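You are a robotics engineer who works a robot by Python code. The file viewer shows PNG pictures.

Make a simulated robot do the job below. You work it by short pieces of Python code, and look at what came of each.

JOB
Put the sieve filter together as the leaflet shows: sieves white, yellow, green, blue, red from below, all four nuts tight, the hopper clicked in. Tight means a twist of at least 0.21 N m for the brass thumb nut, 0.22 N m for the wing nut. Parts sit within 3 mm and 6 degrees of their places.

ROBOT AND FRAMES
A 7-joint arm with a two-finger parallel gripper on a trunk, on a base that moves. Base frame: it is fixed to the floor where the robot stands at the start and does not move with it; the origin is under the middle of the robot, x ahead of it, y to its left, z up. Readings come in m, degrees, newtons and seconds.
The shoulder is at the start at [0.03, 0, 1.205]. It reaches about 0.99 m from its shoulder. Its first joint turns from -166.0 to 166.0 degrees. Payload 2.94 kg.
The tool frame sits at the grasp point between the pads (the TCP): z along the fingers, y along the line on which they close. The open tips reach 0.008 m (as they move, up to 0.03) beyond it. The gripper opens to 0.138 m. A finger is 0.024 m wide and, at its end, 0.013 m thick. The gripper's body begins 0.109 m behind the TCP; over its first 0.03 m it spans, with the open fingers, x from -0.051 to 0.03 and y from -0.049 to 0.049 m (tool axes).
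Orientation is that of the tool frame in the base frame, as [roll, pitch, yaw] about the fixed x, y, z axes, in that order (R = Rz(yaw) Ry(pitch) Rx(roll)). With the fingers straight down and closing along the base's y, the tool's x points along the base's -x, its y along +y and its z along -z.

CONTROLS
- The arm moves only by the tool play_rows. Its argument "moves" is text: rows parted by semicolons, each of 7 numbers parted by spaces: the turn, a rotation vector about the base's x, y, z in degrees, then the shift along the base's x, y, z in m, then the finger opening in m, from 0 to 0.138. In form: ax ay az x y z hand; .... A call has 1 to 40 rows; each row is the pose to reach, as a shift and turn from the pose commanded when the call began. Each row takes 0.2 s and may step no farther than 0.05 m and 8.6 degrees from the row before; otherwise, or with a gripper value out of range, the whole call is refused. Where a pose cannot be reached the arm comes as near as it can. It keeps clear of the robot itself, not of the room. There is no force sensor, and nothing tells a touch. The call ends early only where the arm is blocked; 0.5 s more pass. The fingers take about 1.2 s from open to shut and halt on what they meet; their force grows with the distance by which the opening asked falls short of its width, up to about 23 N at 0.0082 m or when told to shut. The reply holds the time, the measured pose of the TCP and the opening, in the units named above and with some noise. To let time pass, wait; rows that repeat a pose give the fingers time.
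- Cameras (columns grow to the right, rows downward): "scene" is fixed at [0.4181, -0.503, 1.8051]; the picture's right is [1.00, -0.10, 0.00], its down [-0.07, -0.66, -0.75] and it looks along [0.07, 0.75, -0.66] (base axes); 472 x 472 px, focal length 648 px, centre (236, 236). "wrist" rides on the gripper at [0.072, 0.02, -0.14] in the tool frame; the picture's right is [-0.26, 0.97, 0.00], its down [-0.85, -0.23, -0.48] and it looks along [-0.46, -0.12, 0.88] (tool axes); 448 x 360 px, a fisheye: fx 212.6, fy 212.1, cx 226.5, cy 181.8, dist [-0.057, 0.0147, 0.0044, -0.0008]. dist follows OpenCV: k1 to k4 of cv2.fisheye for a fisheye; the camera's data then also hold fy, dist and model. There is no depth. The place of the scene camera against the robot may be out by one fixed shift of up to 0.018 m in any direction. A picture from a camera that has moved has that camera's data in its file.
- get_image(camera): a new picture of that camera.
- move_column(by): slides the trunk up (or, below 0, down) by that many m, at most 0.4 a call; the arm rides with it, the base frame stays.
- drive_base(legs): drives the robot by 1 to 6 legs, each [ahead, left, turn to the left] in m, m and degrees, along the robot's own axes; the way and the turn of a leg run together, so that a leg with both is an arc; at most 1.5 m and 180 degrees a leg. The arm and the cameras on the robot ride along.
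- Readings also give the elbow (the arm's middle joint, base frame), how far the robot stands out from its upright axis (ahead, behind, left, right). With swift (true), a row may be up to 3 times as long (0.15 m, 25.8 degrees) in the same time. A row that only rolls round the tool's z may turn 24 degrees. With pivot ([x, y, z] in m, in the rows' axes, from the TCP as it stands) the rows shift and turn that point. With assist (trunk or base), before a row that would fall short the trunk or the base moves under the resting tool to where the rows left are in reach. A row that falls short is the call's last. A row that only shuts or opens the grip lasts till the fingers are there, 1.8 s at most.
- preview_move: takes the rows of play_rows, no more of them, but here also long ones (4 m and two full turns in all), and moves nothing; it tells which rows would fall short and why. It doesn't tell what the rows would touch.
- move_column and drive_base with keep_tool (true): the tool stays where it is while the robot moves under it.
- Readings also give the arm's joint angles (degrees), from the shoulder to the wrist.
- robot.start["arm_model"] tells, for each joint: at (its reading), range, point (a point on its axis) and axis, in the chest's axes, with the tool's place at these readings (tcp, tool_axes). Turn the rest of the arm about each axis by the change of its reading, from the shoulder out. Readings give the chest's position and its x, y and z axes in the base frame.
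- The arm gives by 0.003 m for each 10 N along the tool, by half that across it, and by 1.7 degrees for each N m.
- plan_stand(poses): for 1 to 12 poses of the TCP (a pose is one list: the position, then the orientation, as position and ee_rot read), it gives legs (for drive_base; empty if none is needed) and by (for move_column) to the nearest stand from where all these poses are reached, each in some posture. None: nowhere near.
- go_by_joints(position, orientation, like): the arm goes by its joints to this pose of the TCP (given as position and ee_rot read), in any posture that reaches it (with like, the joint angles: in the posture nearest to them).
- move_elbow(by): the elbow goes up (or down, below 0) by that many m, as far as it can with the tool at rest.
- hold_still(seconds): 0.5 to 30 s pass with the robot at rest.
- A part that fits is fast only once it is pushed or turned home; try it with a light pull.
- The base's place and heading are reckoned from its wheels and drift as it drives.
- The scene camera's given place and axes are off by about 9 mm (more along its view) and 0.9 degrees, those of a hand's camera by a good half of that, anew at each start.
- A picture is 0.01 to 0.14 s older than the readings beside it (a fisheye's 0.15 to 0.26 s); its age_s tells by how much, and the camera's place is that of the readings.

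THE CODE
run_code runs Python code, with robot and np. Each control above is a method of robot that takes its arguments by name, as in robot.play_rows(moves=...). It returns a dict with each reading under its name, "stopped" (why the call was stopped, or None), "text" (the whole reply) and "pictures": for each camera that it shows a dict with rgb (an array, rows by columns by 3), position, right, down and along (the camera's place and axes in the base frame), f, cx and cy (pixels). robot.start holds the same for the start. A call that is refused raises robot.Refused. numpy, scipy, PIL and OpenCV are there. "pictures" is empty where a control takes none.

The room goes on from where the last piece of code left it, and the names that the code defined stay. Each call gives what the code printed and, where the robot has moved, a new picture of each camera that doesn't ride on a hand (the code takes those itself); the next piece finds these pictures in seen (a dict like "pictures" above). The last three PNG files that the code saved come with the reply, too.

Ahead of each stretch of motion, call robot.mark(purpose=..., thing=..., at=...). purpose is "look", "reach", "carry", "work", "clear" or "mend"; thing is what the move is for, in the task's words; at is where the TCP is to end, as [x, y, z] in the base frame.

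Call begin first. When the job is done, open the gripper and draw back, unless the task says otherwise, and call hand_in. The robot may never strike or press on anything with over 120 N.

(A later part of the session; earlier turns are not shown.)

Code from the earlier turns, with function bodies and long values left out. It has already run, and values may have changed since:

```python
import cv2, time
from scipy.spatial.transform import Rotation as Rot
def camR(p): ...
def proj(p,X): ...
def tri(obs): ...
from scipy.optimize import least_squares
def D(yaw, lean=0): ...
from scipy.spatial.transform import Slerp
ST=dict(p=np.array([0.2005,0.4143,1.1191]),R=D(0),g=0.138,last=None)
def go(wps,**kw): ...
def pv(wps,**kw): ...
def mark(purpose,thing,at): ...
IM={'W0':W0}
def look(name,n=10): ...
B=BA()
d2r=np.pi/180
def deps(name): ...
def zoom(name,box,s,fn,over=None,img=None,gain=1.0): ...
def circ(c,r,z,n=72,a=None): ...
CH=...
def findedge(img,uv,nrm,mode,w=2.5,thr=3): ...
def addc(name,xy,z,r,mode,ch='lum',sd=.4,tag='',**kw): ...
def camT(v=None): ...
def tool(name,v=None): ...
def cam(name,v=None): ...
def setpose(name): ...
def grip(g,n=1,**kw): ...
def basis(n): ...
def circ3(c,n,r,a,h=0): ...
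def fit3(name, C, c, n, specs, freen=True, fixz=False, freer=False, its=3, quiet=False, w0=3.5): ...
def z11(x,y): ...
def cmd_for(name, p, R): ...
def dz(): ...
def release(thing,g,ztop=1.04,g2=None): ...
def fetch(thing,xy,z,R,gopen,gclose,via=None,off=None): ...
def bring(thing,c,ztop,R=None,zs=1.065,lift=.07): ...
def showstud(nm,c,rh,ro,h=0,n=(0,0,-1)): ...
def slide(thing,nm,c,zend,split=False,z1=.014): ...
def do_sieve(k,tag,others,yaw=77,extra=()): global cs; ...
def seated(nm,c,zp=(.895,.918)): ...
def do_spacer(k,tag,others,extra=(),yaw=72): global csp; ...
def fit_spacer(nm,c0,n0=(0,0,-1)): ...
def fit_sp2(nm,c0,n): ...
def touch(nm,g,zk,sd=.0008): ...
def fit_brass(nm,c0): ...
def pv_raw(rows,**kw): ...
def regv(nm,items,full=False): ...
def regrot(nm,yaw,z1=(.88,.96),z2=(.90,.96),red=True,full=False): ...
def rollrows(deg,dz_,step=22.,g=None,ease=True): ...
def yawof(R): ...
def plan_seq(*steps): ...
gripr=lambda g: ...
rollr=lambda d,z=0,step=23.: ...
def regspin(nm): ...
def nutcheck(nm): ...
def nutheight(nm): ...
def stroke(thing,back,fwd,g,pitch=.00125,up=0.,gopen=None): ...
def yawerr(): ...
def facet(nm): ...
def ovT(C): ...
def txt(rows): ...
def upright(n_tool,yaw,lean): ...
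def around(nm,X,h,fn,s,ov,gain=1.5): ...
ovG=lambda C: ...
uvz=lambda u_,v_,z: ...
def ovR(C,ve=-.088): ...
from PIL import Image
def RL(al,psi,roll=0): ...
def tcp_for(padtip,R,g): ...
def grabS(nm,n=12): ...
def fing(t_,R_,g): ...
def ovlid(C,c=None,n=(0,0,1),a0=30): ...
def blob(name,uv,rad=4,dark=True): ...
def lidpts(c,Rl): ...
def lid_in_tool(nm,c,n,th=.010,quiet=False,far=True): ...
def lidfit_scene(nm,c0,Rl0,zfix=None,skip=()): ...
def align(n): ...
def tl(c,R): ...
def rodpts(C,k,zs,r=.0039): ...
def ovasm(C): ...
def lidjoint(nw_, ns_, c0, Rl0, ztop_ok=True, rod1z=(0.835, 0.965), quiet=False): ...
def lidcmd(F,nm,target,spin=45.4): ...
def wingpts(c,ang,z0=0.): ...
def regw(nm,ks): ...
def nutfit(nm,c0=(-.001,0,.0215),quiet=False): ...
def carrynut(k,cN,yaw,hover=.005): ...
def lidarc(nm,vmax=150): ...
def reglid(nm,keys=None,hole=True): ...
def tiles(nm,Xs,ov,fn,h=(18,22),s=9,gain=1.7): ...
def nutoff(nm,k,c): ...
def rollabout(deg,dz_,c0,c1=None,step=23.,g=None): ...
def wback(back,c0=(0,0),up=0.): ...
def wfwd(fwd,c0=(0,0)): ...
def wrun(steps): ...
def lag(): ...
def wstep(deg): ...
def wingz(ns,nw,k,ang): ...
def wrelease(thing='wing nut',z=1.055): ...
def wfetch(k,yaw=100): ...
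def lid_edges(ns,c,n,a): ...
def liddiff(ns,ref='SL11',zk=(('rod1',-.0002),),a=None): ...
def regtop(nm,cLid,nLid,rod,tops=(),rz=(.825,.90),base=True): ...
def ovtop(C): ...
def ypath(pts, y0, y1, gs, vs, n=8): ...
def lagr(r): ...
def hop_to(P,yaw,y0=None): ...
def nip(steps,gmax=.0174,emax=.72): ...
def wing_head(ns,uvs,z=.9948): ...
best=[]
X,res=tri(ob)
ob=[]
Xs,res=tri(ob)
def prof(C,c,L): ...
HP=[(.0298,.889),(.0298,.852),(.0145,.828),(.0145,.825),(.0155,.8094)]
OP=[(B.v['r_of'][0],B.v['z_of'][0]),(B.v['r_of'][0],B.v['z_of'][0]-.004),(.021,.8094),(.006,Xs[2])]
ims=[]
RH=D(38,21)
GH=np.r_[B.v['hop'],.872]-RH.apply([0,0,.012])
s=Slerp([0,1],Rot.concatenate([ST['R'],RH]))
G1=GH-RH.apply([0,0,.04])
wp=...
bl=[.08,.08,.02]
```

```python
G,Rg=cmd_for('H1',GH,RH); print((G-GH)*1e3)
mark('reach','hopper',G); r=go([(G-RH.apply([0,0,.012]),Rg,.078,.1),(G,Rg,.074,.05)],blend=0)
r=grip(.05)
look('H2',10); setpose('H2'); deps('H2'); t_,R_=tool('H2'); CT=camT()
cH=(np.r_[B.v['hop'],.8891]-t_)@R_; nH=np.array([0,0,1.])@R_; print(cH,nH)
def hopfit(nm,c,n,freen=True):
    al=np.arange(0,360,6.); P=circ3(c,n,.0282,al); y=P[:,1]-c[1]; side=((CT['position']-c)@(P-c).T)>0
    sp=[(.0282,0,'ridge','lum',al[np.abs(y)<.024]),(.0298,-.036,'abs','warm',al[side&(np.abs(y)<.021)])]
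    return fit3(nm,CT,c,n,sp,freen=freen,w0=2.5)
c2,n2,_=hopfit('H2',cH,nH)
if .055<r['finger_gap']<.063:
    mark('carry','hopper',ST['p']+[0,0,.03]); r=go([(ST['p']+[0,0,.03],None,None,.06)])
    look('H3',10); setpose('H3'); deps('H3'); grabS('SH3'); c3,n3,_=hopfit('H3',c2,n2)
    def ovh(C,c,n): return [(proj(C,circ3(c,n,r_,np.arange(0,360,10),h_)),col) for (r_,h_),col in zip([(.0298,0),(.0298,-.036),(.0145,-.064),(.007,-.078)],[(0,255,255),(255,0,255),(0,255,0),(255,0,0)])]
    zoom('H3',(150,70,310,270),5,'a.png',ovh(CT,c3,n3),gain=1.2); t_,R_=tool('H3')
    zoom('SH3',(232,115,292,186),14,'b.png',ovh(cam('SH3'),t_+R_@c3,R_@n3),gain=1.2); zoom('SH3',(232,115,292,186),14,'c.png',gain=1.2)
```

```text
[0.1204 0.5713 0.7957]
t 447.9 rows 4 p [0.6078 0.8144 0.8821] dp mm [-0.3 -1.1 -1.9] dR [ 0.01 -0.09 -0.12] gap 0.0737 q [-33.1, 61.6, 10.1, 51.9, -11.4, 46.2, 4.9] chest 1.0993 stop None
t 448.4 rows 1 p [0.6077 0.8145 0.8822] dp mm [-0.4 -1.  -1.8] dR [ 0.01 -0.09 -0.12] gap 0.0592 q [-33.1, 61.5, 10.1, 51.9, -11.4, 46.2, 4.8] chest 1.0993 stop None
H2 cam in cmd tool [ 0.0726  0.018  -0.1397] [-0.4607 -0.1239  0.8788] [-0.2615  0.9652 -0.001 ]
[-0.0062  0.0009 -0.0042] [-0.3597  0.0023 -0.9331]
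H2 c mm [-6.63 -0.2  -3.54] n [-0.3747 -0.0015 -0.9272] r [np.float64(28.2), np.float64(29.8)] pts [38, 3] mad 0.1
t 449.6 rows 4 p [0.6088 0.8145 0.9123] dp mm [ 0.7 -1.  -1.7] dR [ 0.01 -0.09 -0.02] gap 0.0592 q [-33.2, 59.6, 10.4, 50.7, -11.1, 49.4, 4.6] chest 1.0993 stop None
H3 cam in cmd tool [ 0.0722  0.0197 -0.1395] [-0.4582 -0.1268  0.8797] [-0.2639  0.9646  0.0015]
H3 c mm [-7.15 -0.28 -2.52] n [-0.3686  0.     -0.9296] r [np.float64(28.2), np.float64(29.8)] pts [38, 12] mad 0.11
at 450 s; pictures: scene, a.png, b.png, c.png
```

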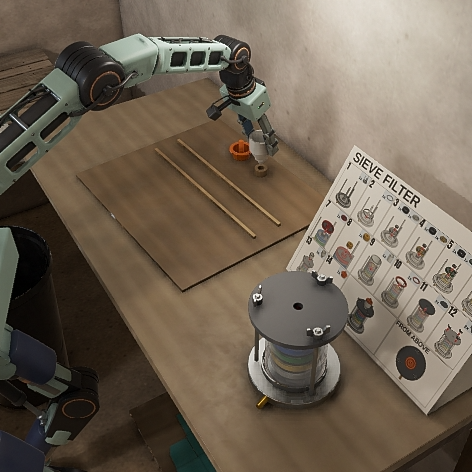

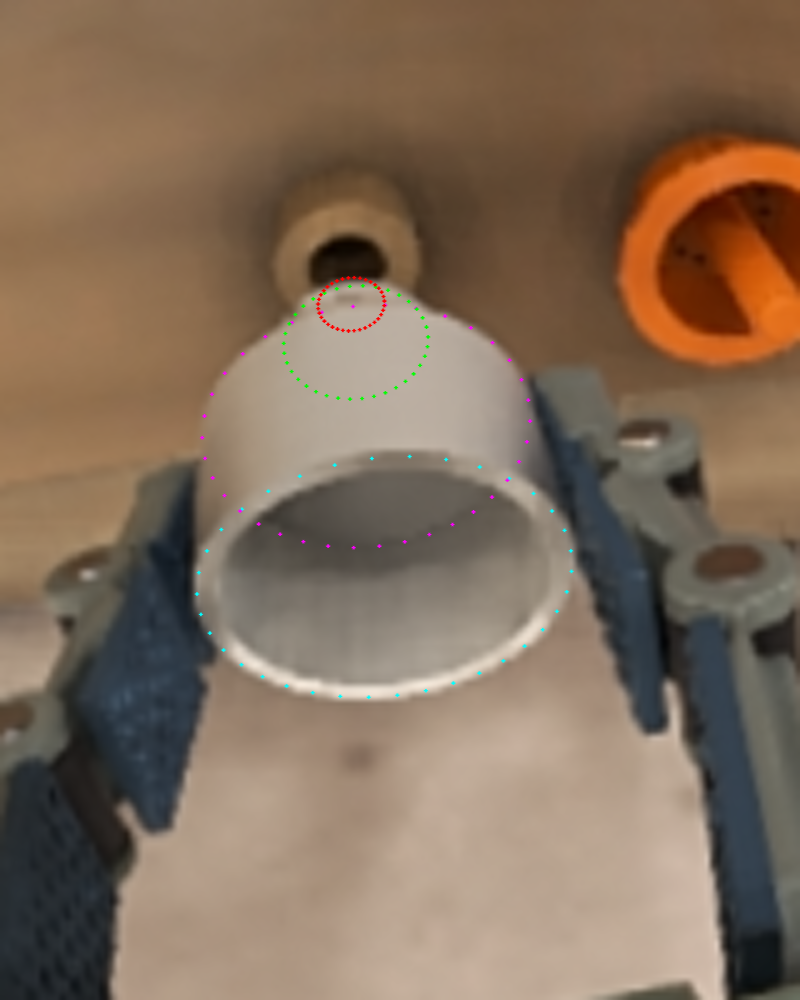

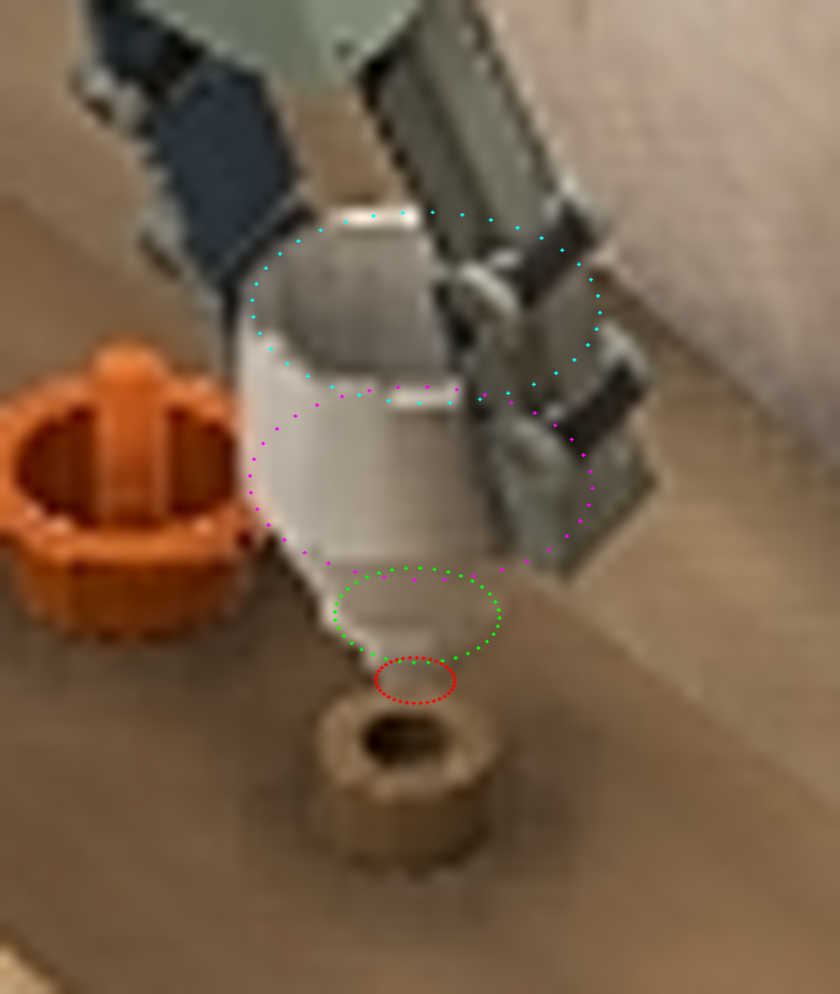

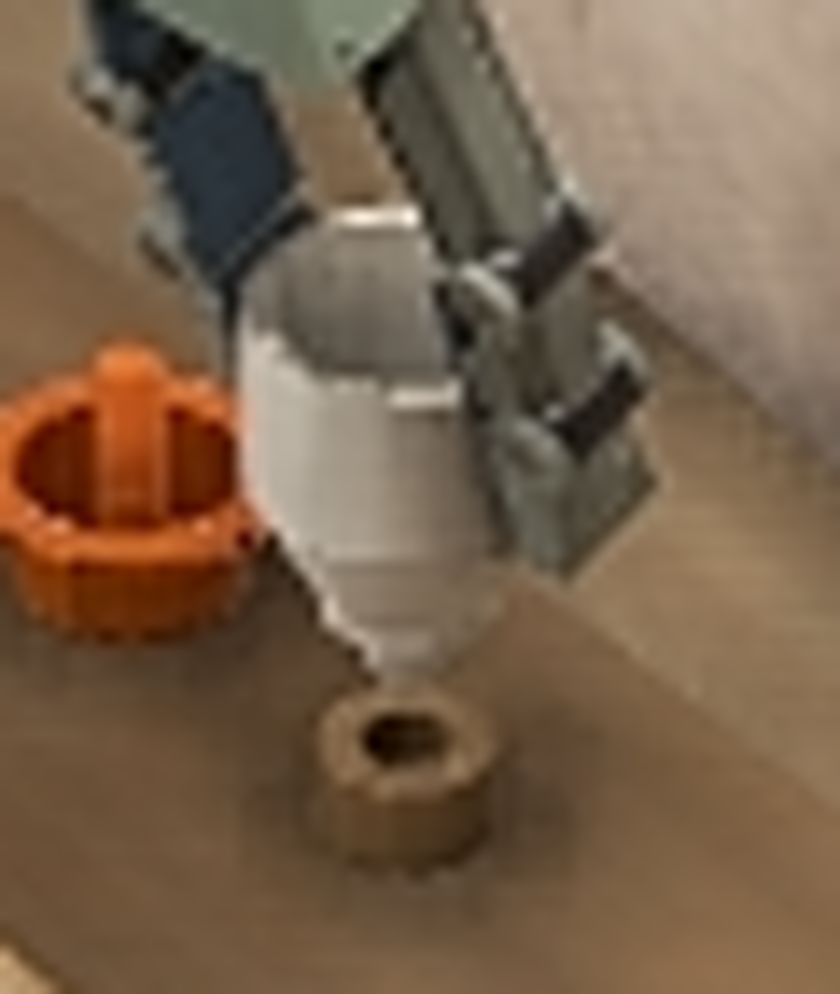

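```python
cH=np.array([-.0069,-.0002,-.0032]); nH=np.array([-.365,0,-.931]); nH/=np.linalg.norm(nH); LS=.078
tipH=cH-LS*nH; R=upright(nH,38,21); print(np.degrees((R*ST['R'].inv()).as_rotvec()))
hole=np.array([.5909,.2228,.9756])
G=hole+[0,0,.007]-R.apply(tipH)-[.0007,-.0005,0]; a=ST['p']
wp=[(a+[-.02,-.03,.05],R,None,.15),(np.array([.57,.5,1.09]),R,None),(np.r_[G[:2],1.10],R,None),(G+[0,0,.012],R,None,.1),(G,R,None,.05)]; bl=[.04,.1,.025,0]
if pv(wp,blend=bl):
    mark('carry','hopper',G); r=go(wp,blend=bl,v=.24)
    look('H4',12); setpose('H4'); deps('H4'); grabS('SH4'); t_,R_=tool('H4'); C=cam('H4')
    zoom('H4',(130,50,330,270),5,'a.png',ovh(CT,cH,nH)+ovtop(C),gain=1.3); zoom('H4',(195,105,250,160),16,'c.png',gain=1.4)
    zoom('SH4',(245,225,355,350),8,'b.png',ovh(cam('SH4'),t_+R_@cH,R_@nH),gain=1.2)
```

```text
[ 0.1273 -0.3924 -0.0606]
20 every row is in reach
t 453.6 rows 18 p [0.5863 0.2188 1.0545] dp mm [ 0.4 -1.4 -0.6] dR [ 0.06 -0.07  0.1 ] gap 0.0592 q [30.1, 28.5, 13.6, 83.0, 13.4, 57.7, -62.6] chest 1.0993 stop None
H4 cam in cmd tool [ 0.0707  0.019  -0.1373] [-0.461  -0.1244  0.8786] [-0.2614  0.9653 -0.0003]
at 454 s; pictures: scene, a.png, c.png, b.png
```

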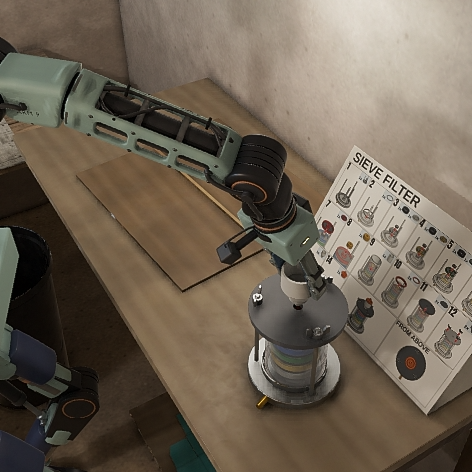

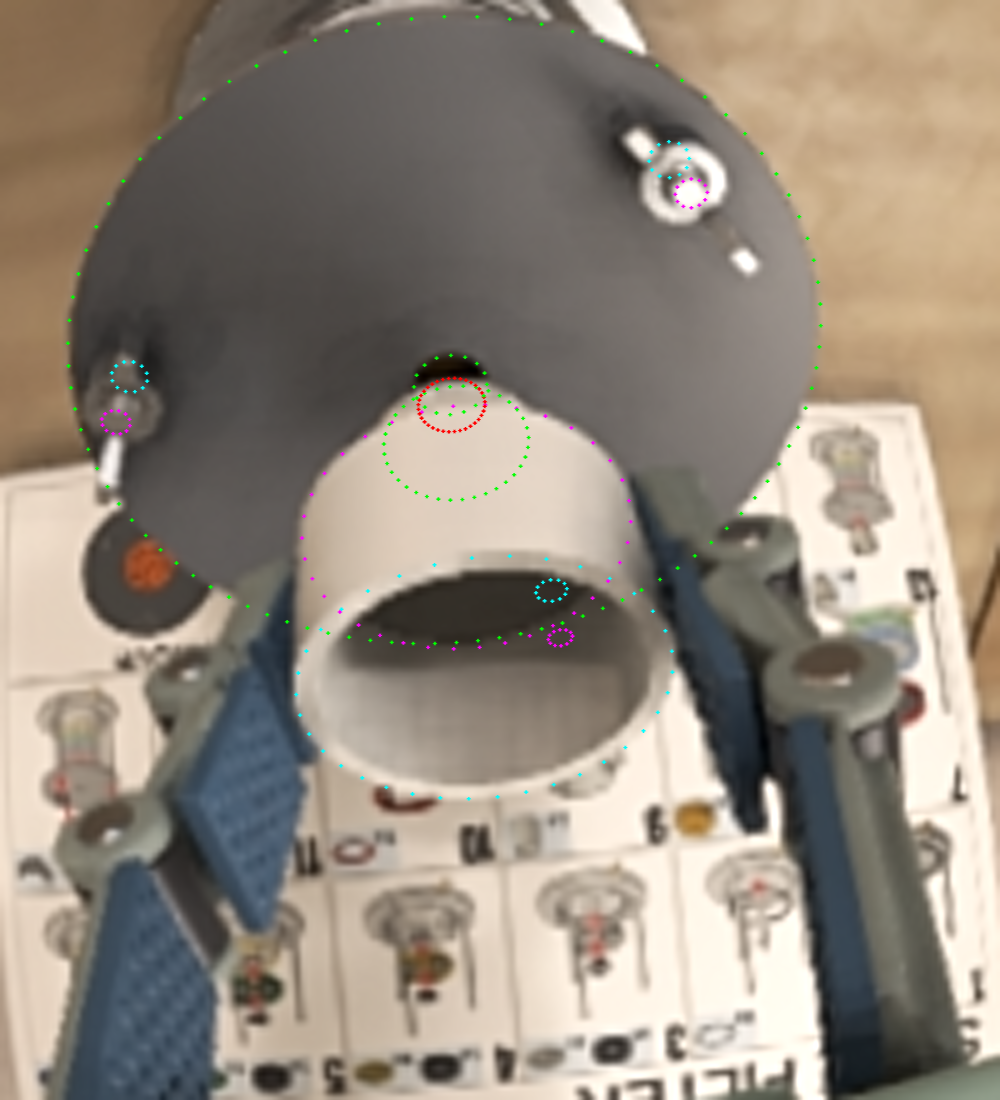

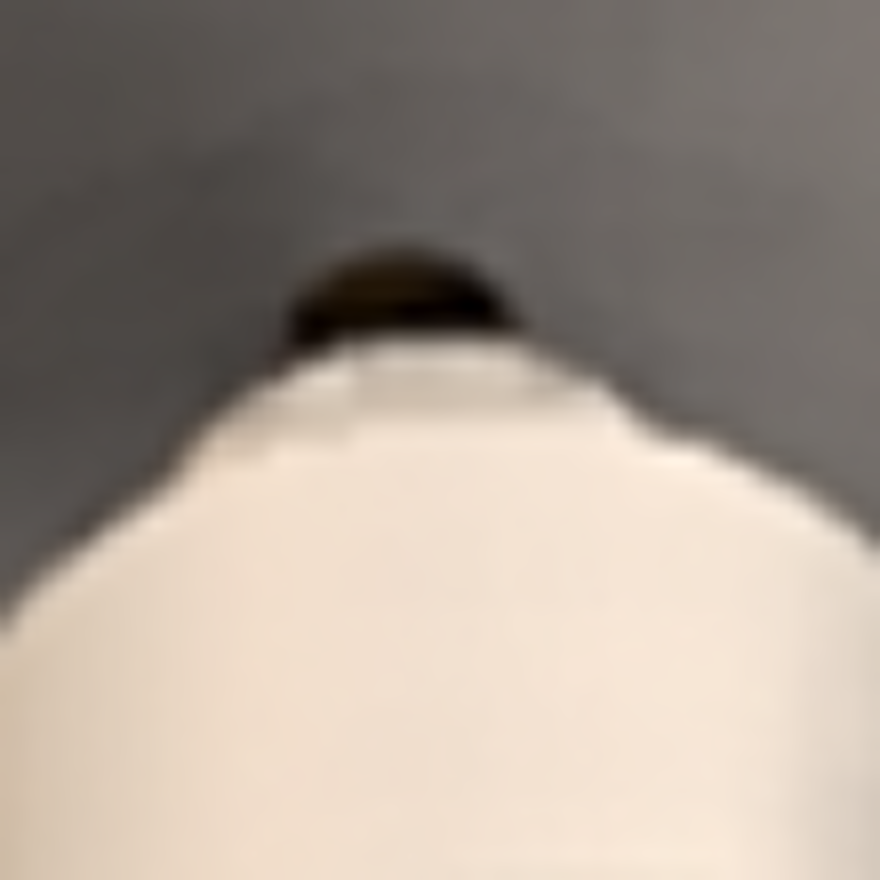

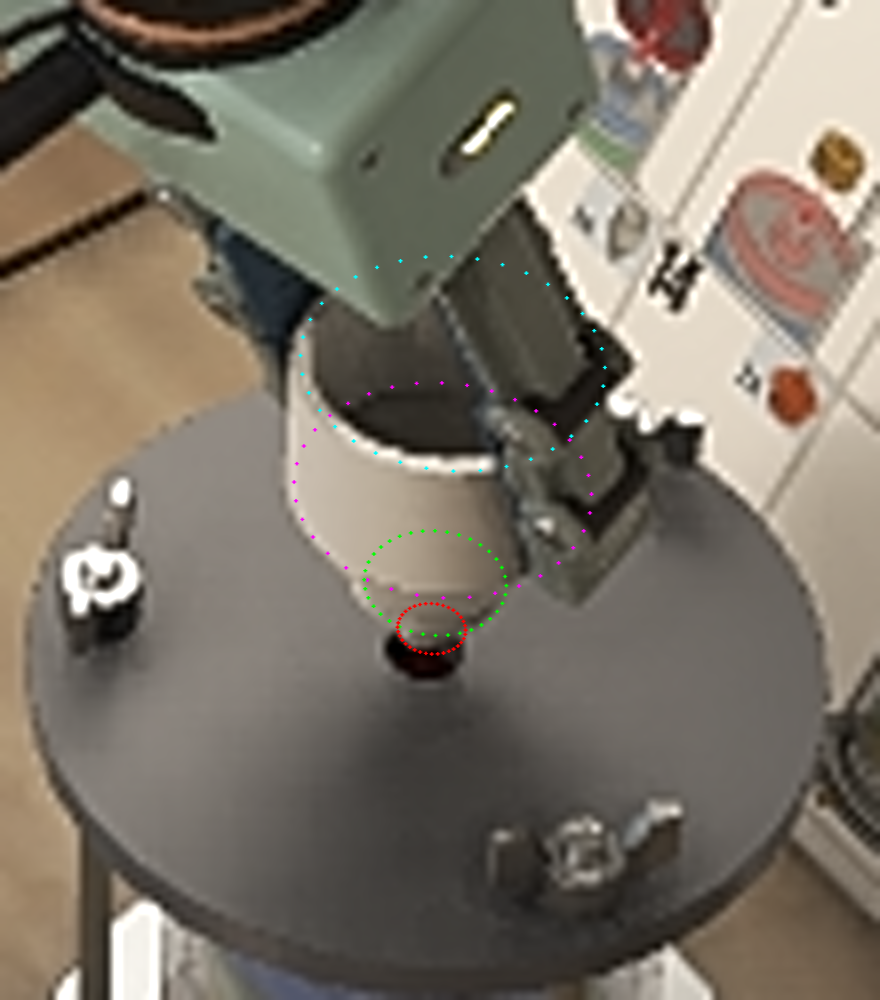

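```python
LIDc=np.array([.5909,.2227,.9755])
def hopjoint(nw_,ns_,c0,n0,quiet=False,hole=True):
    setpose(nw_); p=IM[nw_]; t0,R0_=p['tp'],p['tR']; Cs=cam(ns_); CT=camT(); e1,e2,n0=basis(n0); up=np.array([0,0,1.])
    def un(x):
        t=t0+x[:3]; R=cv2.Rodrigues(x[3:6])[0]@R0_; q=dict(CT); q['position']=t+R@CT['position']; q['right'],q['down'],q['along']=(R@camR(CT)).T
        c=c0+x[6:9]; n=n0+x[9]*e1+x[10]*e2; n=n/np.linalg.norm(n); return t,R,q,c,n,t+R@c,R@n
    def ring(c,n,r,a,h=0):
        a=np.radians(a); u=np.array([1.,0,0]); u=u-n*(u@n); u/=np.linalg.norm(u); w=np.cross(n,u); return c+h*n+r*(np.outer(np.cos(a),u)+np.outer(np.sin(a),w))
    def side(C,c,n,r,hs,sg):
        d=c-C['position']; d=d-n*(d@n); L=np.linalg.norm(d); d/=L; m=np.cross(n,d)*sg*np.sqrt(1-(r/L)**2)-d*r/L; return c+m*r+np.outer(hs,n)
    y=yawof(p['cR']); A=lambda a0,a1,s=5.:np.arange(a0,a1+.1,s)
    def curves(x):
        t,R,q,c,n,cw,nw=un(x); o={}; r=.0298+x[11]; hc=-.0355+x[12]; hk=-.0645+x[13]; rk=.0148+x[14]; ri=.0265+x[17]; sh=x[15:17]
        def add(k,C,f,a,da=.2,s=0): o[k]=(proj(C,f(a))+s,proj(C,f(a+da))+s)
        add('cb',q,lambda a:ring(cw,nw,r,a,hc),np.r_[A(y+180-75,y+180-30),A(y+180+30,y+180+70)])
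        add('col',q,lambda a:ring(cw,nw,rk,a,hk),np.r_[A(y+180-50,y+180-30),A(y+180+30,y+180+50)])
        add('rimn',q,lambda a:ring(cw,nw,ri,a),A(y+180-40,y+180+40))
        add('rimf',q,lambda a:ring(cw,nw,r,a),A(y-60,y+60))
        add('sl',q,lambda h:side(q,cw,nw,r,h,-1),np.linspace(-.032,-.012,6),.001); add('sr',q,lambda h:side(q,cw,nw,r,h,1),np.linspace(-.032,-.012,6),.001)
        add('lid',q,lambda a:ring(LIDc,up,.0826,a),np.r_[A(y+180-135,y+180-100),A(y+180-60,y+180+50),A(y+180+90,y+180+125)])
        if hole: add('hole',q,lambda a:ring(LIDc,up,.0079,a),A(y+180-50,y+180+50,10))
        add('s_l',Cs,lambda h:side(Cs,cw,nw,r,h,1),np.linspace(-.03,-.008,6),.001,sh)
        add('s_cb',Cs,lambda a:ring(cw,nw,r,a,hc),A(175,225),s=sh); add('s_ri',Cs,lambda a:ring(cw,nw,ri,a),A(170,275),s=sh)
        add('s_col',Cs,lambda a:ring(cw,nw,rk,a,hk),np.r_[A(190,225),A(300,325)],s=sh)
        add('s_lid',Cs,lambda a:ring(LIDc,up,.0826,a),np.r_[A(115,150),A(185,275),A(300,385)],s=sh)
        if hole: add('s_hole',Cs,lambda a:ring(LIDc,up,.0079,a),A(190,335,15),s=sh)
        return o
    x=np.zeros(18); pr=np.r_[[.001]*3,[.2*d2r]*3,[.002]*3,.02,.02,.0003,.001,.001,.0006,.5,.5,.0005]
    for it in range(4):
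        cur=curves(x); E={}
        for k,(a,b) in cur.items():
            t=b-a; t/=np.linalg.norm(t,axis=1,keepdims=True); nr=np.c_[-t[:,1],t[:,0]]
            q,ok,_=findedge(IM[ns_ if k.startswith('s_') else nw_]['avg']@np.array(CH['lum'],float),a,nr,'abs',2. if it==0 else 1.3,3); E[k]=(q,ok,nr)
        def f(x):
            cur=curves(x); return np.concatenate([x/pr]+[(((cur[k][0]-q)*nr).sum(1)/.4)[ok] for k,(q,ok,nr) in E.items()])
        s=least_squares(f,x,loss='soft_l1',x_scale=pr); x=s.x
    t,R,q,c,n,cw,nw=un(x); cur=curves(x); B.v['n_'+nw_]=x[:6].copy(); hk=-.0645+x[13]
    X=cw-nw*LS; col=cw+nw*hk
    if not quiet:
        print({k:(int(ok.sum()),round(float(np.median(np.abs(((cur[k][0]-q_)*nr).sum(1)[ok]))),2) if ok.any() else None) for k,(q_,ok,nr) in E.items()})
        print('tool corr',(x[:3]*1e3).round(2),np.degrees(x[3:6]).round(2),'c',(c*1e3).round(2),'n',n.round(4),'shape',(x[[11,12,13,14,17]]*1e3).round(2),'px',x[15:17].round(2))
        print('spout-hole mm',((X-LIDc)*1e3).round(2),'collar above lid',round((col[2]-LIDc[2])*1e3,2),'rim z',round(cw[2],4),'tilt deg',np.degrees(nw[:2]).round(2))
    return dict(t=t,R=R,q=q,c=c,n=n,cw=cw,nw=nw,cur=cur,E=E,X=X,col=col)
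J4=hopjoint('H4','SH4',cH,nH)
zoom('H4',(130,50,330,230),5,'a.png',[(v[0],(0,255,255)) for k,v in J4['cur'].items() if not k.startswith('s_')],gain=1.3)
zoom('SH4',(245,245,355,350),8,'b.png',[(v[0],(0,255,255)) for k,v in J4['cur'].items() if k.startswith('s_')],gain=1.2)
```

```text
{'cb': (18, 0.07), 'col': (10, 0.07), 'rimn': (17, 0.12), 'rimf': (23, 0.16), 'sl': (6, 0.2), 'sr': (6, 0.15), 'lid': (28, 0.17), 'hole': (11, 0.08), 's_l': (6, 0.09), 's_cb': (11, 0.04), 's_ri': (22, 0.05), 's_col': (14, 0.08), 's_lid': (40, 0.12), 's_hole': (10, 0.06)}
tool corr [-0.26 -0.63  0.98] [ 0.31  0.   -0.  ] c [-5.52  0.22 -4.84] n [-0.3627  0.0059 -0.9319] shape [-0.01  1.01  0.37  0.22 -0.28] px [-0.05  0.13]
spout-hole mm [-0.56 -0.96  7.95] collar above lid 21.82 rim z 1.0614 tilt deg [-0.38 -0.17]
at 454 s; pictures: a.png, b.png
```

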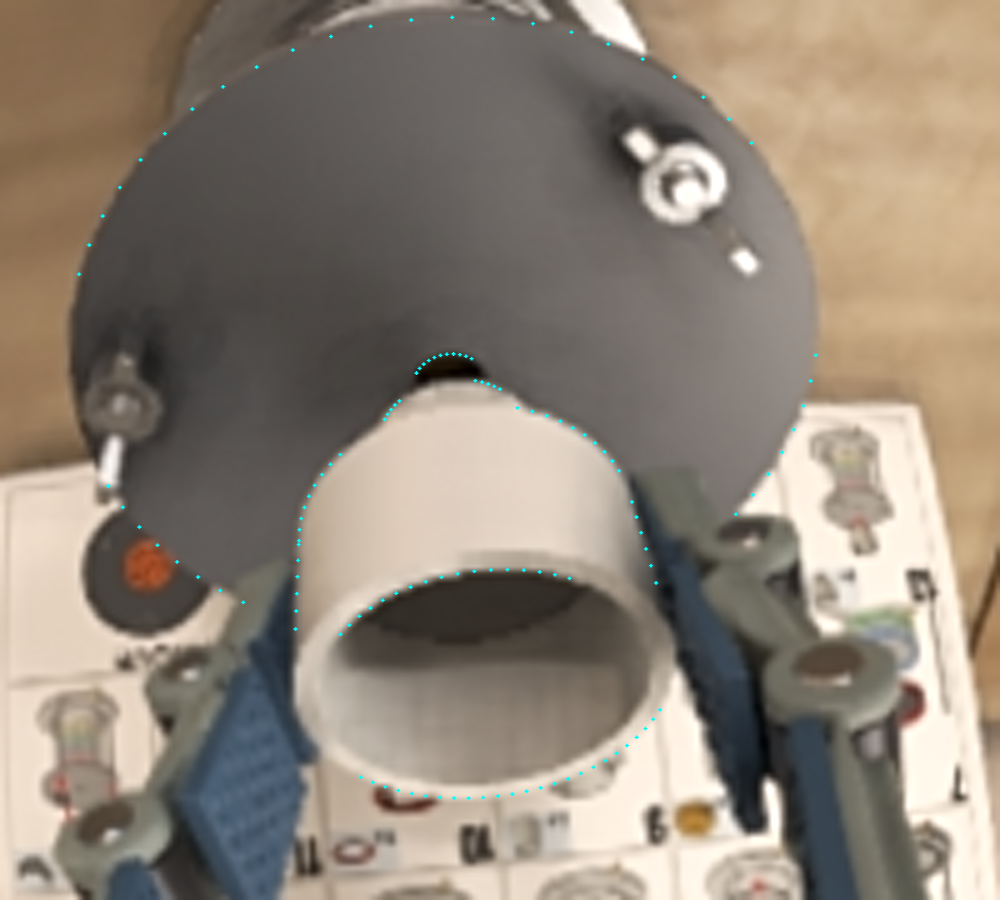

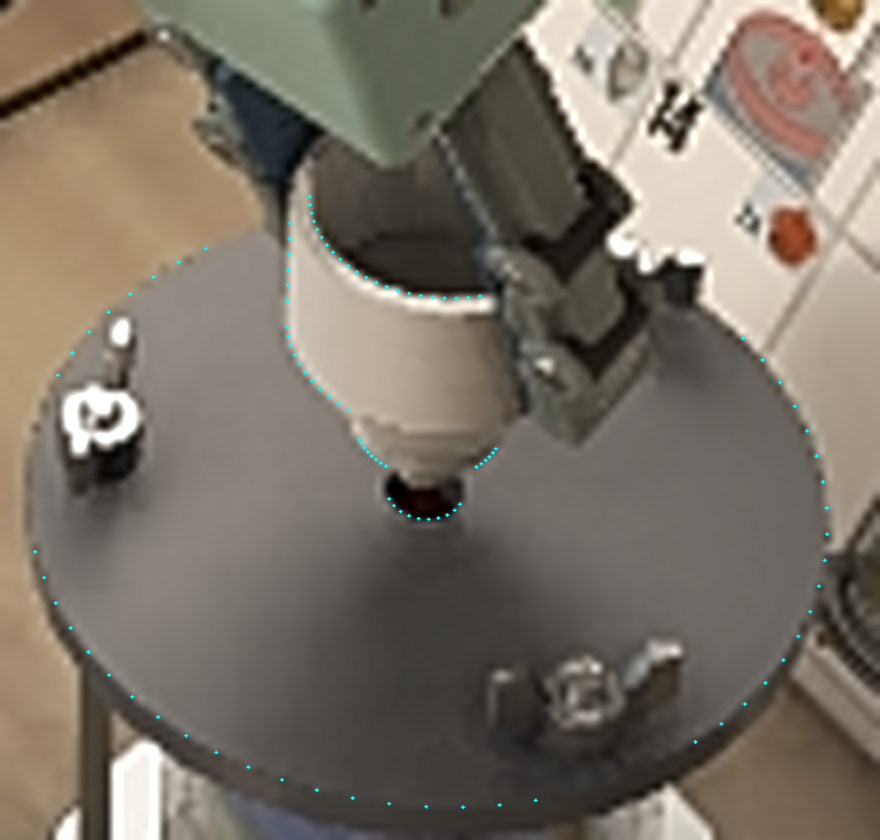

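```python
def hopcmd(J,nm,dzc):
    # upright, spout on the hole's axis, collar dzc above the lid
    ax=np.cross(J['nw'],[0,0,1.]); dR=Rot.from_rotvec(ax); Rw=dR*Rot.from_matrix(J['R']); col_t=(J['col']-J['t'])@J['R']
    tw=LIDc+[0,0,dzc]-Rw.apply(col_t); p=IM[nm]; return p['cp']+(tw-J['t']),dR*p['cR']
G,Rg=hopcmd(J4,'H4',.016); print((G-ST['p'])*1e3)
mark('carry','hopper',G+[0,0,-.016]); r=go([(G,Rg,None,.02),(G+[0,0,-.009],Rg,None,.015)],blend=0); print(r['chest axes'][0])
look('H5',12); grabS('SH5'); J5=hopjoint('H5','SH5',J4['c'],J4['n'],hole=False)
zoom('H5',(190,100,260,170),12,'a.png',gain=1.3); zoom('SH5',(265,255,335,325),12,'b.png',gain=1.2)
```

```text
[ 1.0316  1.1762 -5.7939]
t 455.3 rows 6 p [0.5889 0.2215 1.0404] dp mm [1.9 0.1 0.1] dR [-0.27  0.04 -0.04] gap 0.0592 q [29.4, 29.3, 13.4, 83.9, 12.8, 56.4, -62.3] chest 1.0993 stop None
[1.0, 0.0026, -0.0001]
H5 cam in cmd tool [ 0.0723  0.0212 -0.1405] [-0.4567 -0.127   0.8805] [-0.2609  0.9654  0.0038]
{'cb': (18, 0.07), 'col': (10, 0.1), 'rimn': (17, 0.11), 'rimf': (24, 0.22), 'sl': (6, 0.22), 'sr': (6, 0.12), 'lid': (26, 0.21), 's_l': (6, 0.14), 's_cb': (11, 0.15), 's_ri': (22, 0.13), 's_col': (14, 0.1), 's_lid': (40, 0.1)}
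tool corr [ 0.93 -1.22  0.15] [ 0.55  0.3  -0.01] c [-4.68  0.39 -6.58] n [-0.3675  0.0012 -0.93  ] shape [-0.4   1.24  0.94 -0.29 -0.35] px [-0.04  0.08]
spout-hole mm [-2.09 -0.9  -5.1 ] collar above lid 9.34 rim z 1.0484 tilt deg [0.81 0.05]
at 455 s; pictures: scene, a.png, b.png
```

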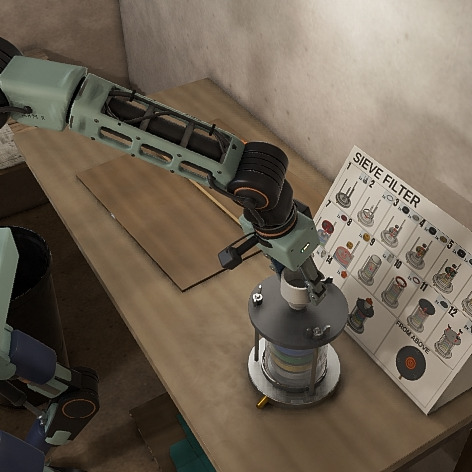

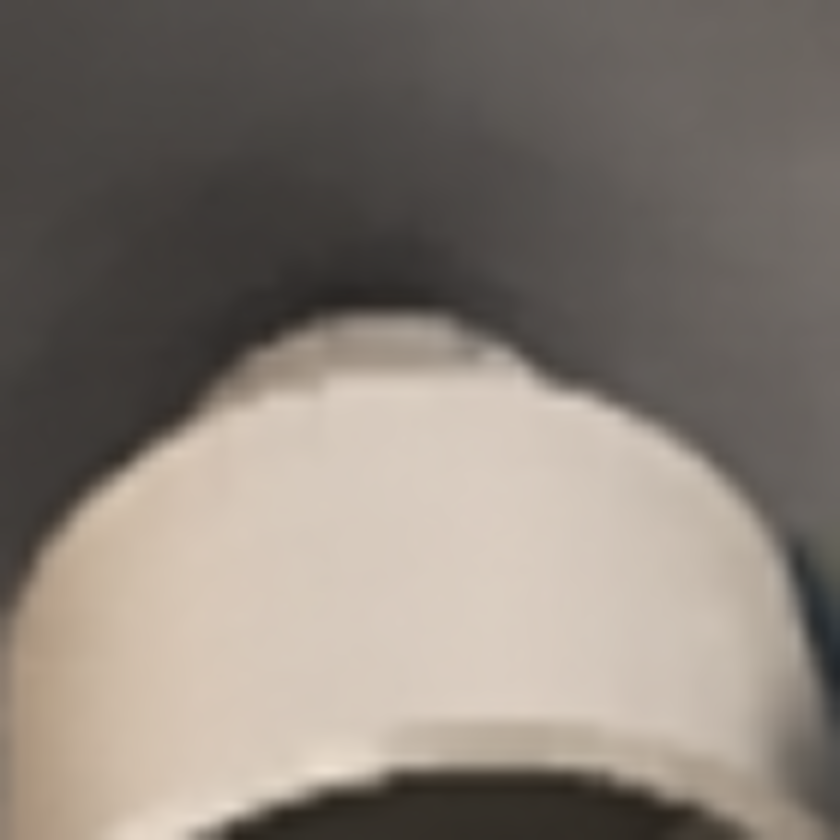

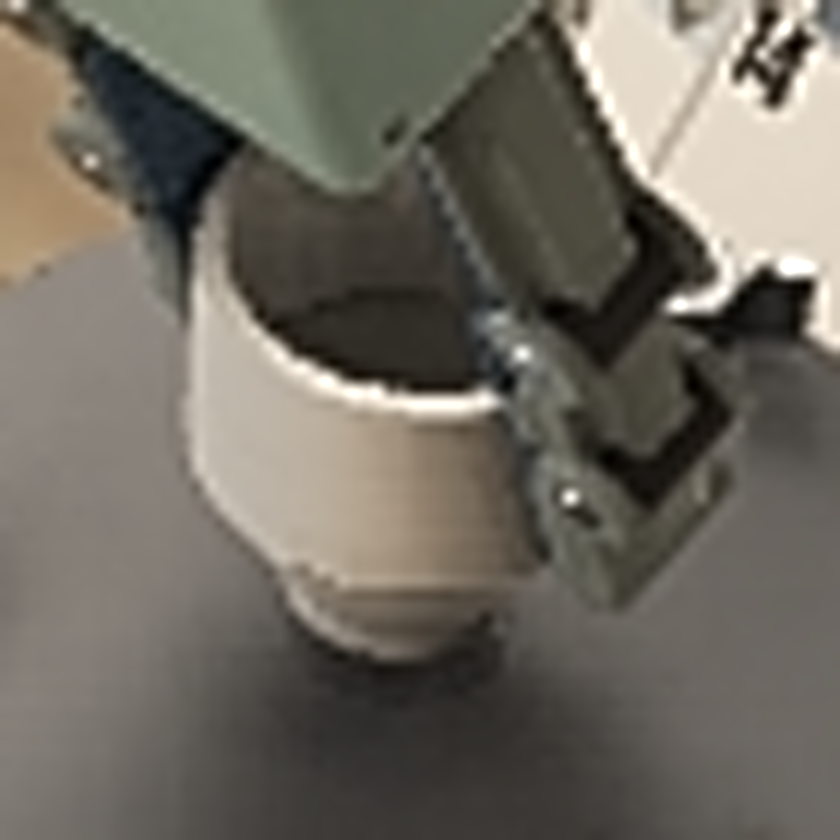

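```python
def slip(nm,ref=J4):
    out={}
    for k in('cb','col','rimn','rimf','sl','sr'):
        q0,ok0,nr=ref['E'][k]; q,ok,d=findedge(IM[nm]['avg']@np.array(CH['lum'],float),q0,nr,'abs',2.5,3); out[k]=(q,ok&ok0,nr,d)
    # rigid shift along the axis and pitch that explain the edge shifts
    return {k:round(float(np.median(v[3][v[1]])),2) if v[1].any() else None for k,v in out.items()}
def hopz(nm):
    regtop(nm,LIDc,np.array([0,0,1.]),'rod1',tops=['rod1'],base=False); t_,R_=tool(nm); col=t_+R_@((J4['col']-J4['t'])@J4['R'])
    print(nm,'collar-hole mm',((col-LIDc)*1e3).round(2),'tilt',np.degrees((R_@J4['n'])[:2]).round(2),'slip px',slip(nm)); return col
hopz('H4'); col=hopz('H5')
```

```text
('lidT', '') 29 0.20   ('rod1', 'top') 2 0.17
H4 BA [ 1.18 -0.55 -0.73  0.04 -0.09  0.12] read [ 0.36 -1.42 -0.6   0.06 -0.07  0.1 ] pic [ 2.92  0.82 -1.75  0.03 -0.05  0.09]
H4 collar-hole mm [-0.82 -0.93 21.27] tilt [-0.41  0.13] slip px {'cb': 0.0, 'col': -0.0, 'rimn': -0.0, 'rimf': -0.0, 'sl': -0.0, 'sr': 0.0}
   ('lidT', '') 26 0.18   ('rod1', 'top') 2 0.11
H5 BA [ 0.58 -0.37 -0.16 -0.31  0.03  0.05] read [ 1.93  0.1   0.09 -0.27  0.04 -0.04] pic [-0.69  0.29  0.13 -0.28  0.07  0.06]
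H5 collar-hole mm [-0.9 -0.1  7. ] tilt [0.09 0.66] slip px {'cb': -0.01, 'col': -0.04, 'rimn': 0.01, 'rimf': 0.04, 'sl': -0.05, 'sr': 0.0}
at 455 s; pictures: none, as the robot has not moved
```

```python
Rg=Rot.from_rotvec(np.radians([.4,0,0]))*ST['R']; colT=(J4['col']-J4['t'])@J4['R']
P_=ST['p']+ST['R'].apply(colT)-Rg.apply(colT)+[.0005,0,0]; ZSEAT=P_[2]-.007
G=P_+[0,0,-.012]; mark('work','hopper',G); r=go([(P_+[0,0,-.004],Rg,None,.016),(G,Rg,None,.014)],blend=0); print(r['chest axes'][0])
look('H6',12); grabS('SH6'); col=hopz('H6')
zoom('H6',(190,100,260,170),12,'a.png',gain=1.3); zoom('SH6',(265,255,335,325),12,'b.png',gain=1.2)
```

```text
t 456.7 rows 6 p [0.5882 0.2205 1.0318] dp mm [ 0.7 -0.5  3.5] dR [-0.34 -0.08 -0.06] gap 0.0592 q [29.9, 30.0, 13.6, 84.6, 13.3, 55.1, -63.2] chest 1.0994 stop None
[1.0, 0.0026, 0.0006]
H6 cam in cmd tool [ 0.0713  0.0199 -0.1426] [-0.459  -0.1277  0.8792] [-0.262   0.9651  0.0035]
   ('lidT', '') 28 0.25   ('rod1', 'top') 2 0.17
H6 BA [ 0.6  -0.86  3.06 -0.27 -0.13  0.03] read [ 0.73 -0.5   3.51 -0.34 -0.08 -0.06] pic [ 0.5  -0.51  2.77 -0.19 -0.06 -0.  ]
H6 collar-hole mm [-0.21 -0.56 -1.77] tilt [-0.07  0.22] slip px {'cb': -0.0, 'col': -0.09, 'rimn': 0.01, 'rimf': -0.0, 'sl': -0.04, 'sr': 0.01}
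at 457 s; pictures: scene, a.png, b.png
```

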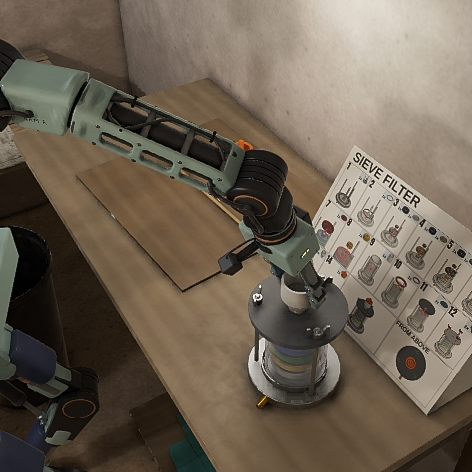

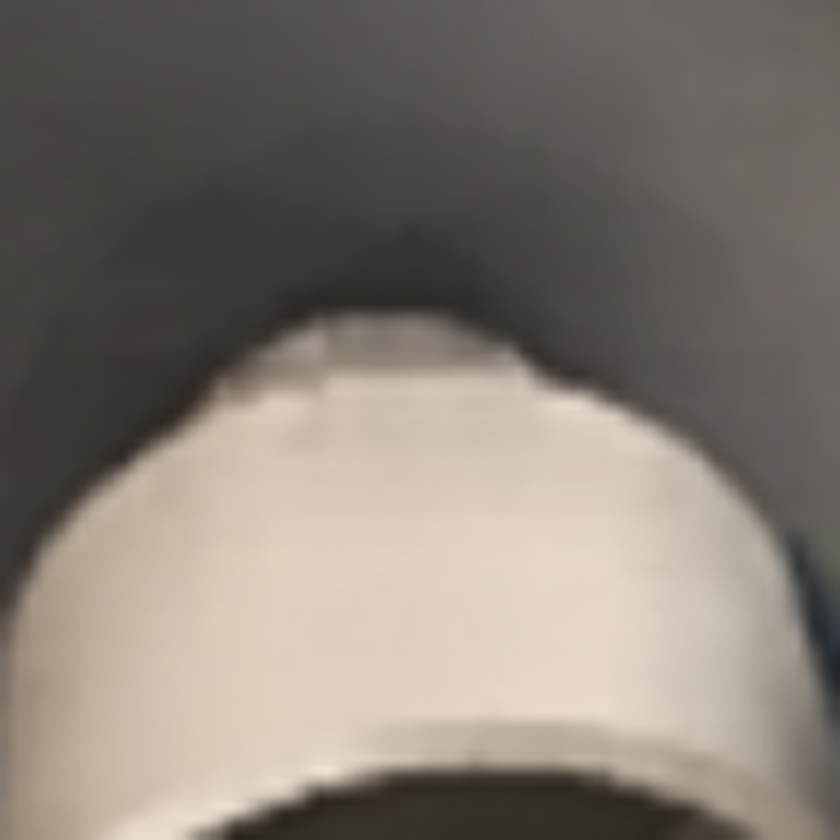

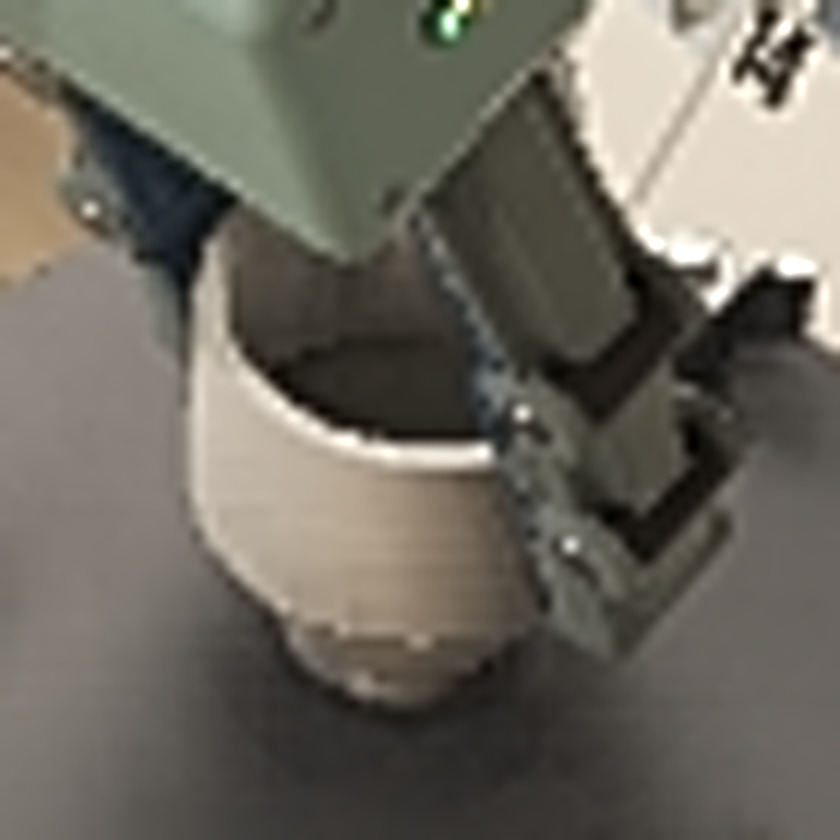

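```python
G=ST['p']+[0,0,-.0045]; mark('work','hopper',G); r=go([(G,None,None,.014)]); print(r['chest axes'][0])
look('H7',12); grabS('SH7'); col7=hopz('H7')
def rimshift(ns,ref='SH6'):
    Cs=cam(ref); a=np.arange(200,280,4.); cw=np.array([.5909,.2227,1.0385]); uv=proj(Cs,circ(cw,.0262,cw[2],a=a)); t=proj(Cs,circ(cw,.0262,cw[2],a=a+.2))-uv; t/=np.linalg.norm(t,axis=1,keepdims=True); nr=np.c_[-t[:,1],t[:,0]]
    k=((proj(Cs,circ(cw,.0262,cw[2]+.001,a=a))-uv)*nr).sum(1); sg=np.sign(((proj(Cs,circ(cw,.0272,cw[2],a=a))-uv)*nr).sum(1)); nr*=sg[:,None]; k*=sg; o=[]
    for nm in(ref,ns): q,ok,d=findedge(IM[nm]['avg']@np.array(CH['lum'],float),uv,nr,'rise',3.5,3); o.append((d,ok))
    m=o[0][1]&o[1][1]; v=(((o[1][0]-o[0][0])*k)[m].sum()/(k*k)[m].sum()); print(ns,'rim dz mm vs',ref,round(float(v),2),'abs',round(float((o[1][0]*k)[m].sum()/(k*k)[m].sum()+1038.5),2)); return v
rimshift('SH7'); rimshift('SH5')
zoom('SH7',(265,255,335,325),12,'b.png',gain=1.2)
```

```text
t 457.3 rows 2 p [0.5882 0.2204 1.0317] dp mm [ 0.7 -0.6  7.9] dR [-0.16 -0.32 -0.06] gap 0.0592 q [29.9, 30.2, 13.6, 84.4, 13.4, 55.1, -63.2] chest 1.1007 stop None
[1.0, 0.0026, 0.0018]
H7 cam in cmd tool [ 0.0699  0.0199 -0.1466] [-0.4604 -0.1273  0.8785] [-0.2616  0.9652  0.0028]
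   ('lidT', '') 26 0.24   ('rod1', 'top') 2 0.18
H7 BA [ 0.53 -0.97  7.69 -0.15 -0.29  0.04] read [ 0.73 -0.6   7.91 -0.16 -0.32 -0.06] pic [ 0.5  -0.55  7.16 -0.12 -0.13  0.02]
H7 collar-hole mm [-0.11 -0.54 -1.62] tilt [-0.23  0.1 ] slip px {'cb': -0.02, 'col': -0.12, 'rimn': 0.0, 'rimf': -0.02, 'sl': -0.05, 'sr': -0.01}
SH7 rim dz mm vs SH6 0.01 abs 1037.5
SH5 rim dz mm vs SH6 9.77 abs 1047.53
at 457 s; pictures: scene, b.png
```

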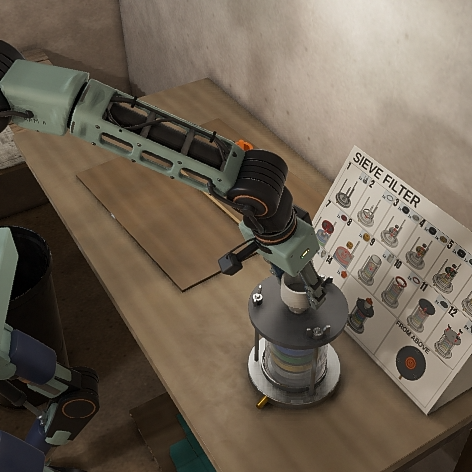

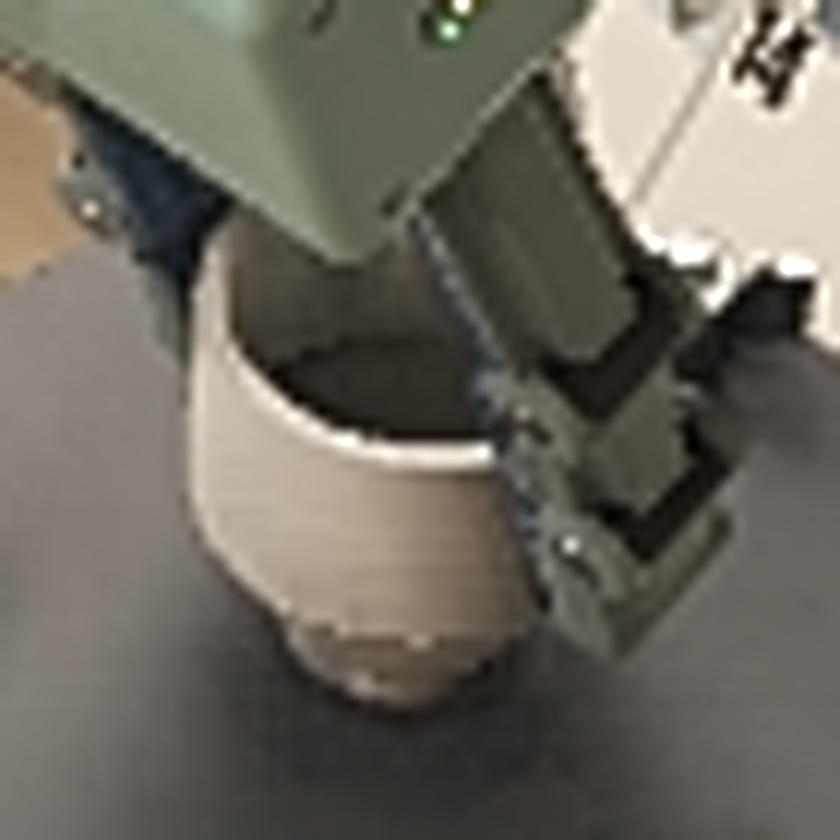

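```python
G=ST['p']+[0,0,.0103]; mark('work','hopper',G); r=go([(G,None,None,.018)]); print(r['chest axes'][0])
look('H8',12); grabS('SH8'); col8=hopz('H8'); rimshift('SH8')
zoom('SH8',(265,255,335,325),12,'b.png',gain=1.2)
```

```text
t 458.3 rows 4 p [0.5883 0.2205 1.0317] dp mm [ 0.8 -0.5 -2.4] dR [-0.27 -0.02  0.07] gap 0.0592 q [29.9, 29.9, 13.6, 84.5, 13.2, 55.3, -63.1] chest 1.0991 stop None
[1.0, 0.0026, -0.0003]
H8 cam in cmd tool [ 0.0735  0.0196 -0.1382] [-0.4581 -0.1267  0.8798] [-0.2608  0.9654  0.0033]
   ('lidT', '') 27 0.21   ('rod1', 'top') 2 0.16
H8 BA [ 0.65 -0.93 -2.56 -0.26 -0.1   0.13] read [ 0.83 -0.5  -2.39 -0.27 -0.02  0.07] pic [ 0.12 -0.94 -2.27 -0.23  0.    0.07]
H8 collar-hole mm [-0.2  -0.6  -1.59] tilt [-0.04  0.21] slip px {'cb': -0.01, 'col': -0.11, 'rimn': 0.0, 'rimf': -0.05, 'sl': 0.05, 'sr': 0.0}
SH8 rim dz mm vs SH6 0.1 abs 1037.6
at 458 s; pictures: scene, b.png
```

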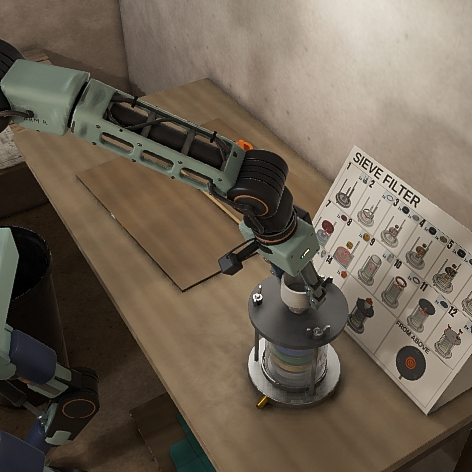

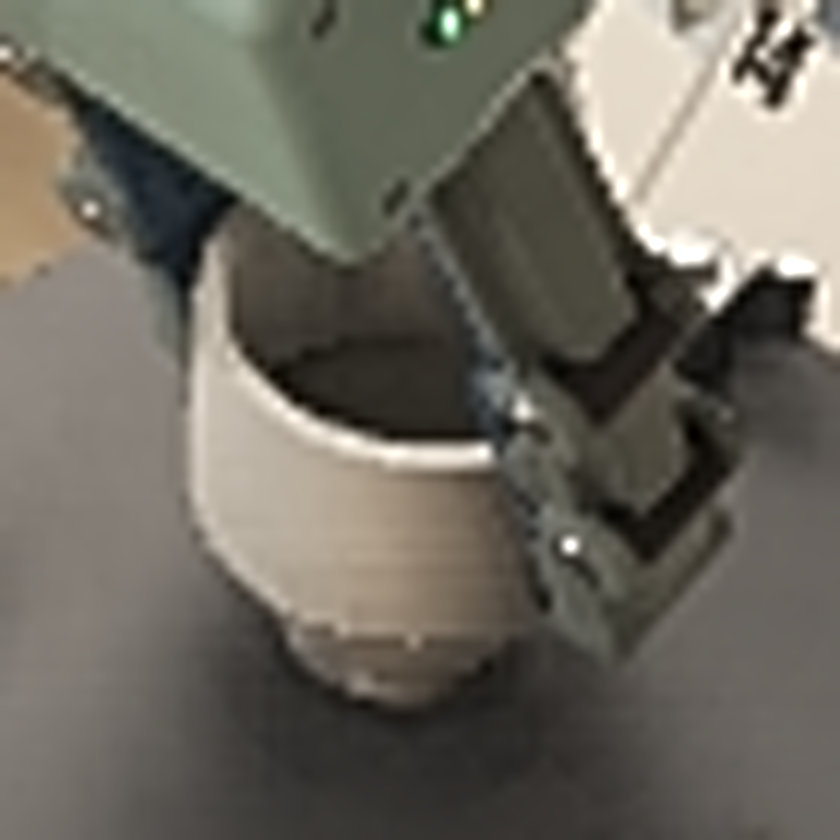

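```python
up_=ST['p']-ST['R'].apply([0,0,.055]); mark('clear','hopper',up_)
r=grip(.08); print(r['chest axes'][0])
look('H9',10); regtop('H9',LIDc,np.array([0,0,1.]),'rod1',tops=['rod1'],base=False); print('tool z change mm',(tool('H9')[0]-tool('H8')[0])*1e3)
grabS('SH9'); rimshift('SH9'); zoom('SH9',(265,255,335,325),12,'b.png',gain=1.2)
```

```text
t 459.1 rows 1 p [0.5884 0.221  1.0352] dp mm [0.9 0.  1.1] dR [ 0.21 -0.03  0.02] gap 0.0803 q [30.1, 30.0, 13.8, 84.1, 13.6, 55.8, -63.2] chest 1.0994 stop None
[1.0, 0.0027, 0.0]
H9 cam in cmd tool [ 0.0714  0.0201 -0.1403] [-0.4617 -0.1209  0.8788] [-0.2612  0.9653 -0.0044]
   ('lidT', '') 29 0.33   ('rod1', 'top') 2 0.21
H9 BA [ 0.97 -0.01  0.25  0.21 -0.04  0.18] read [ 0.93  0.    1.11  0.21 -0.03  0.02] pic [0.63 1.18 0.8  0.22 0.04 0.19]
tool z change mm [0.3201 0.9225 2.8108]
SH9 rim dz mm vs SH6 0.02 abs 1037.51
at 459 s; pictures: scene, b.png
```

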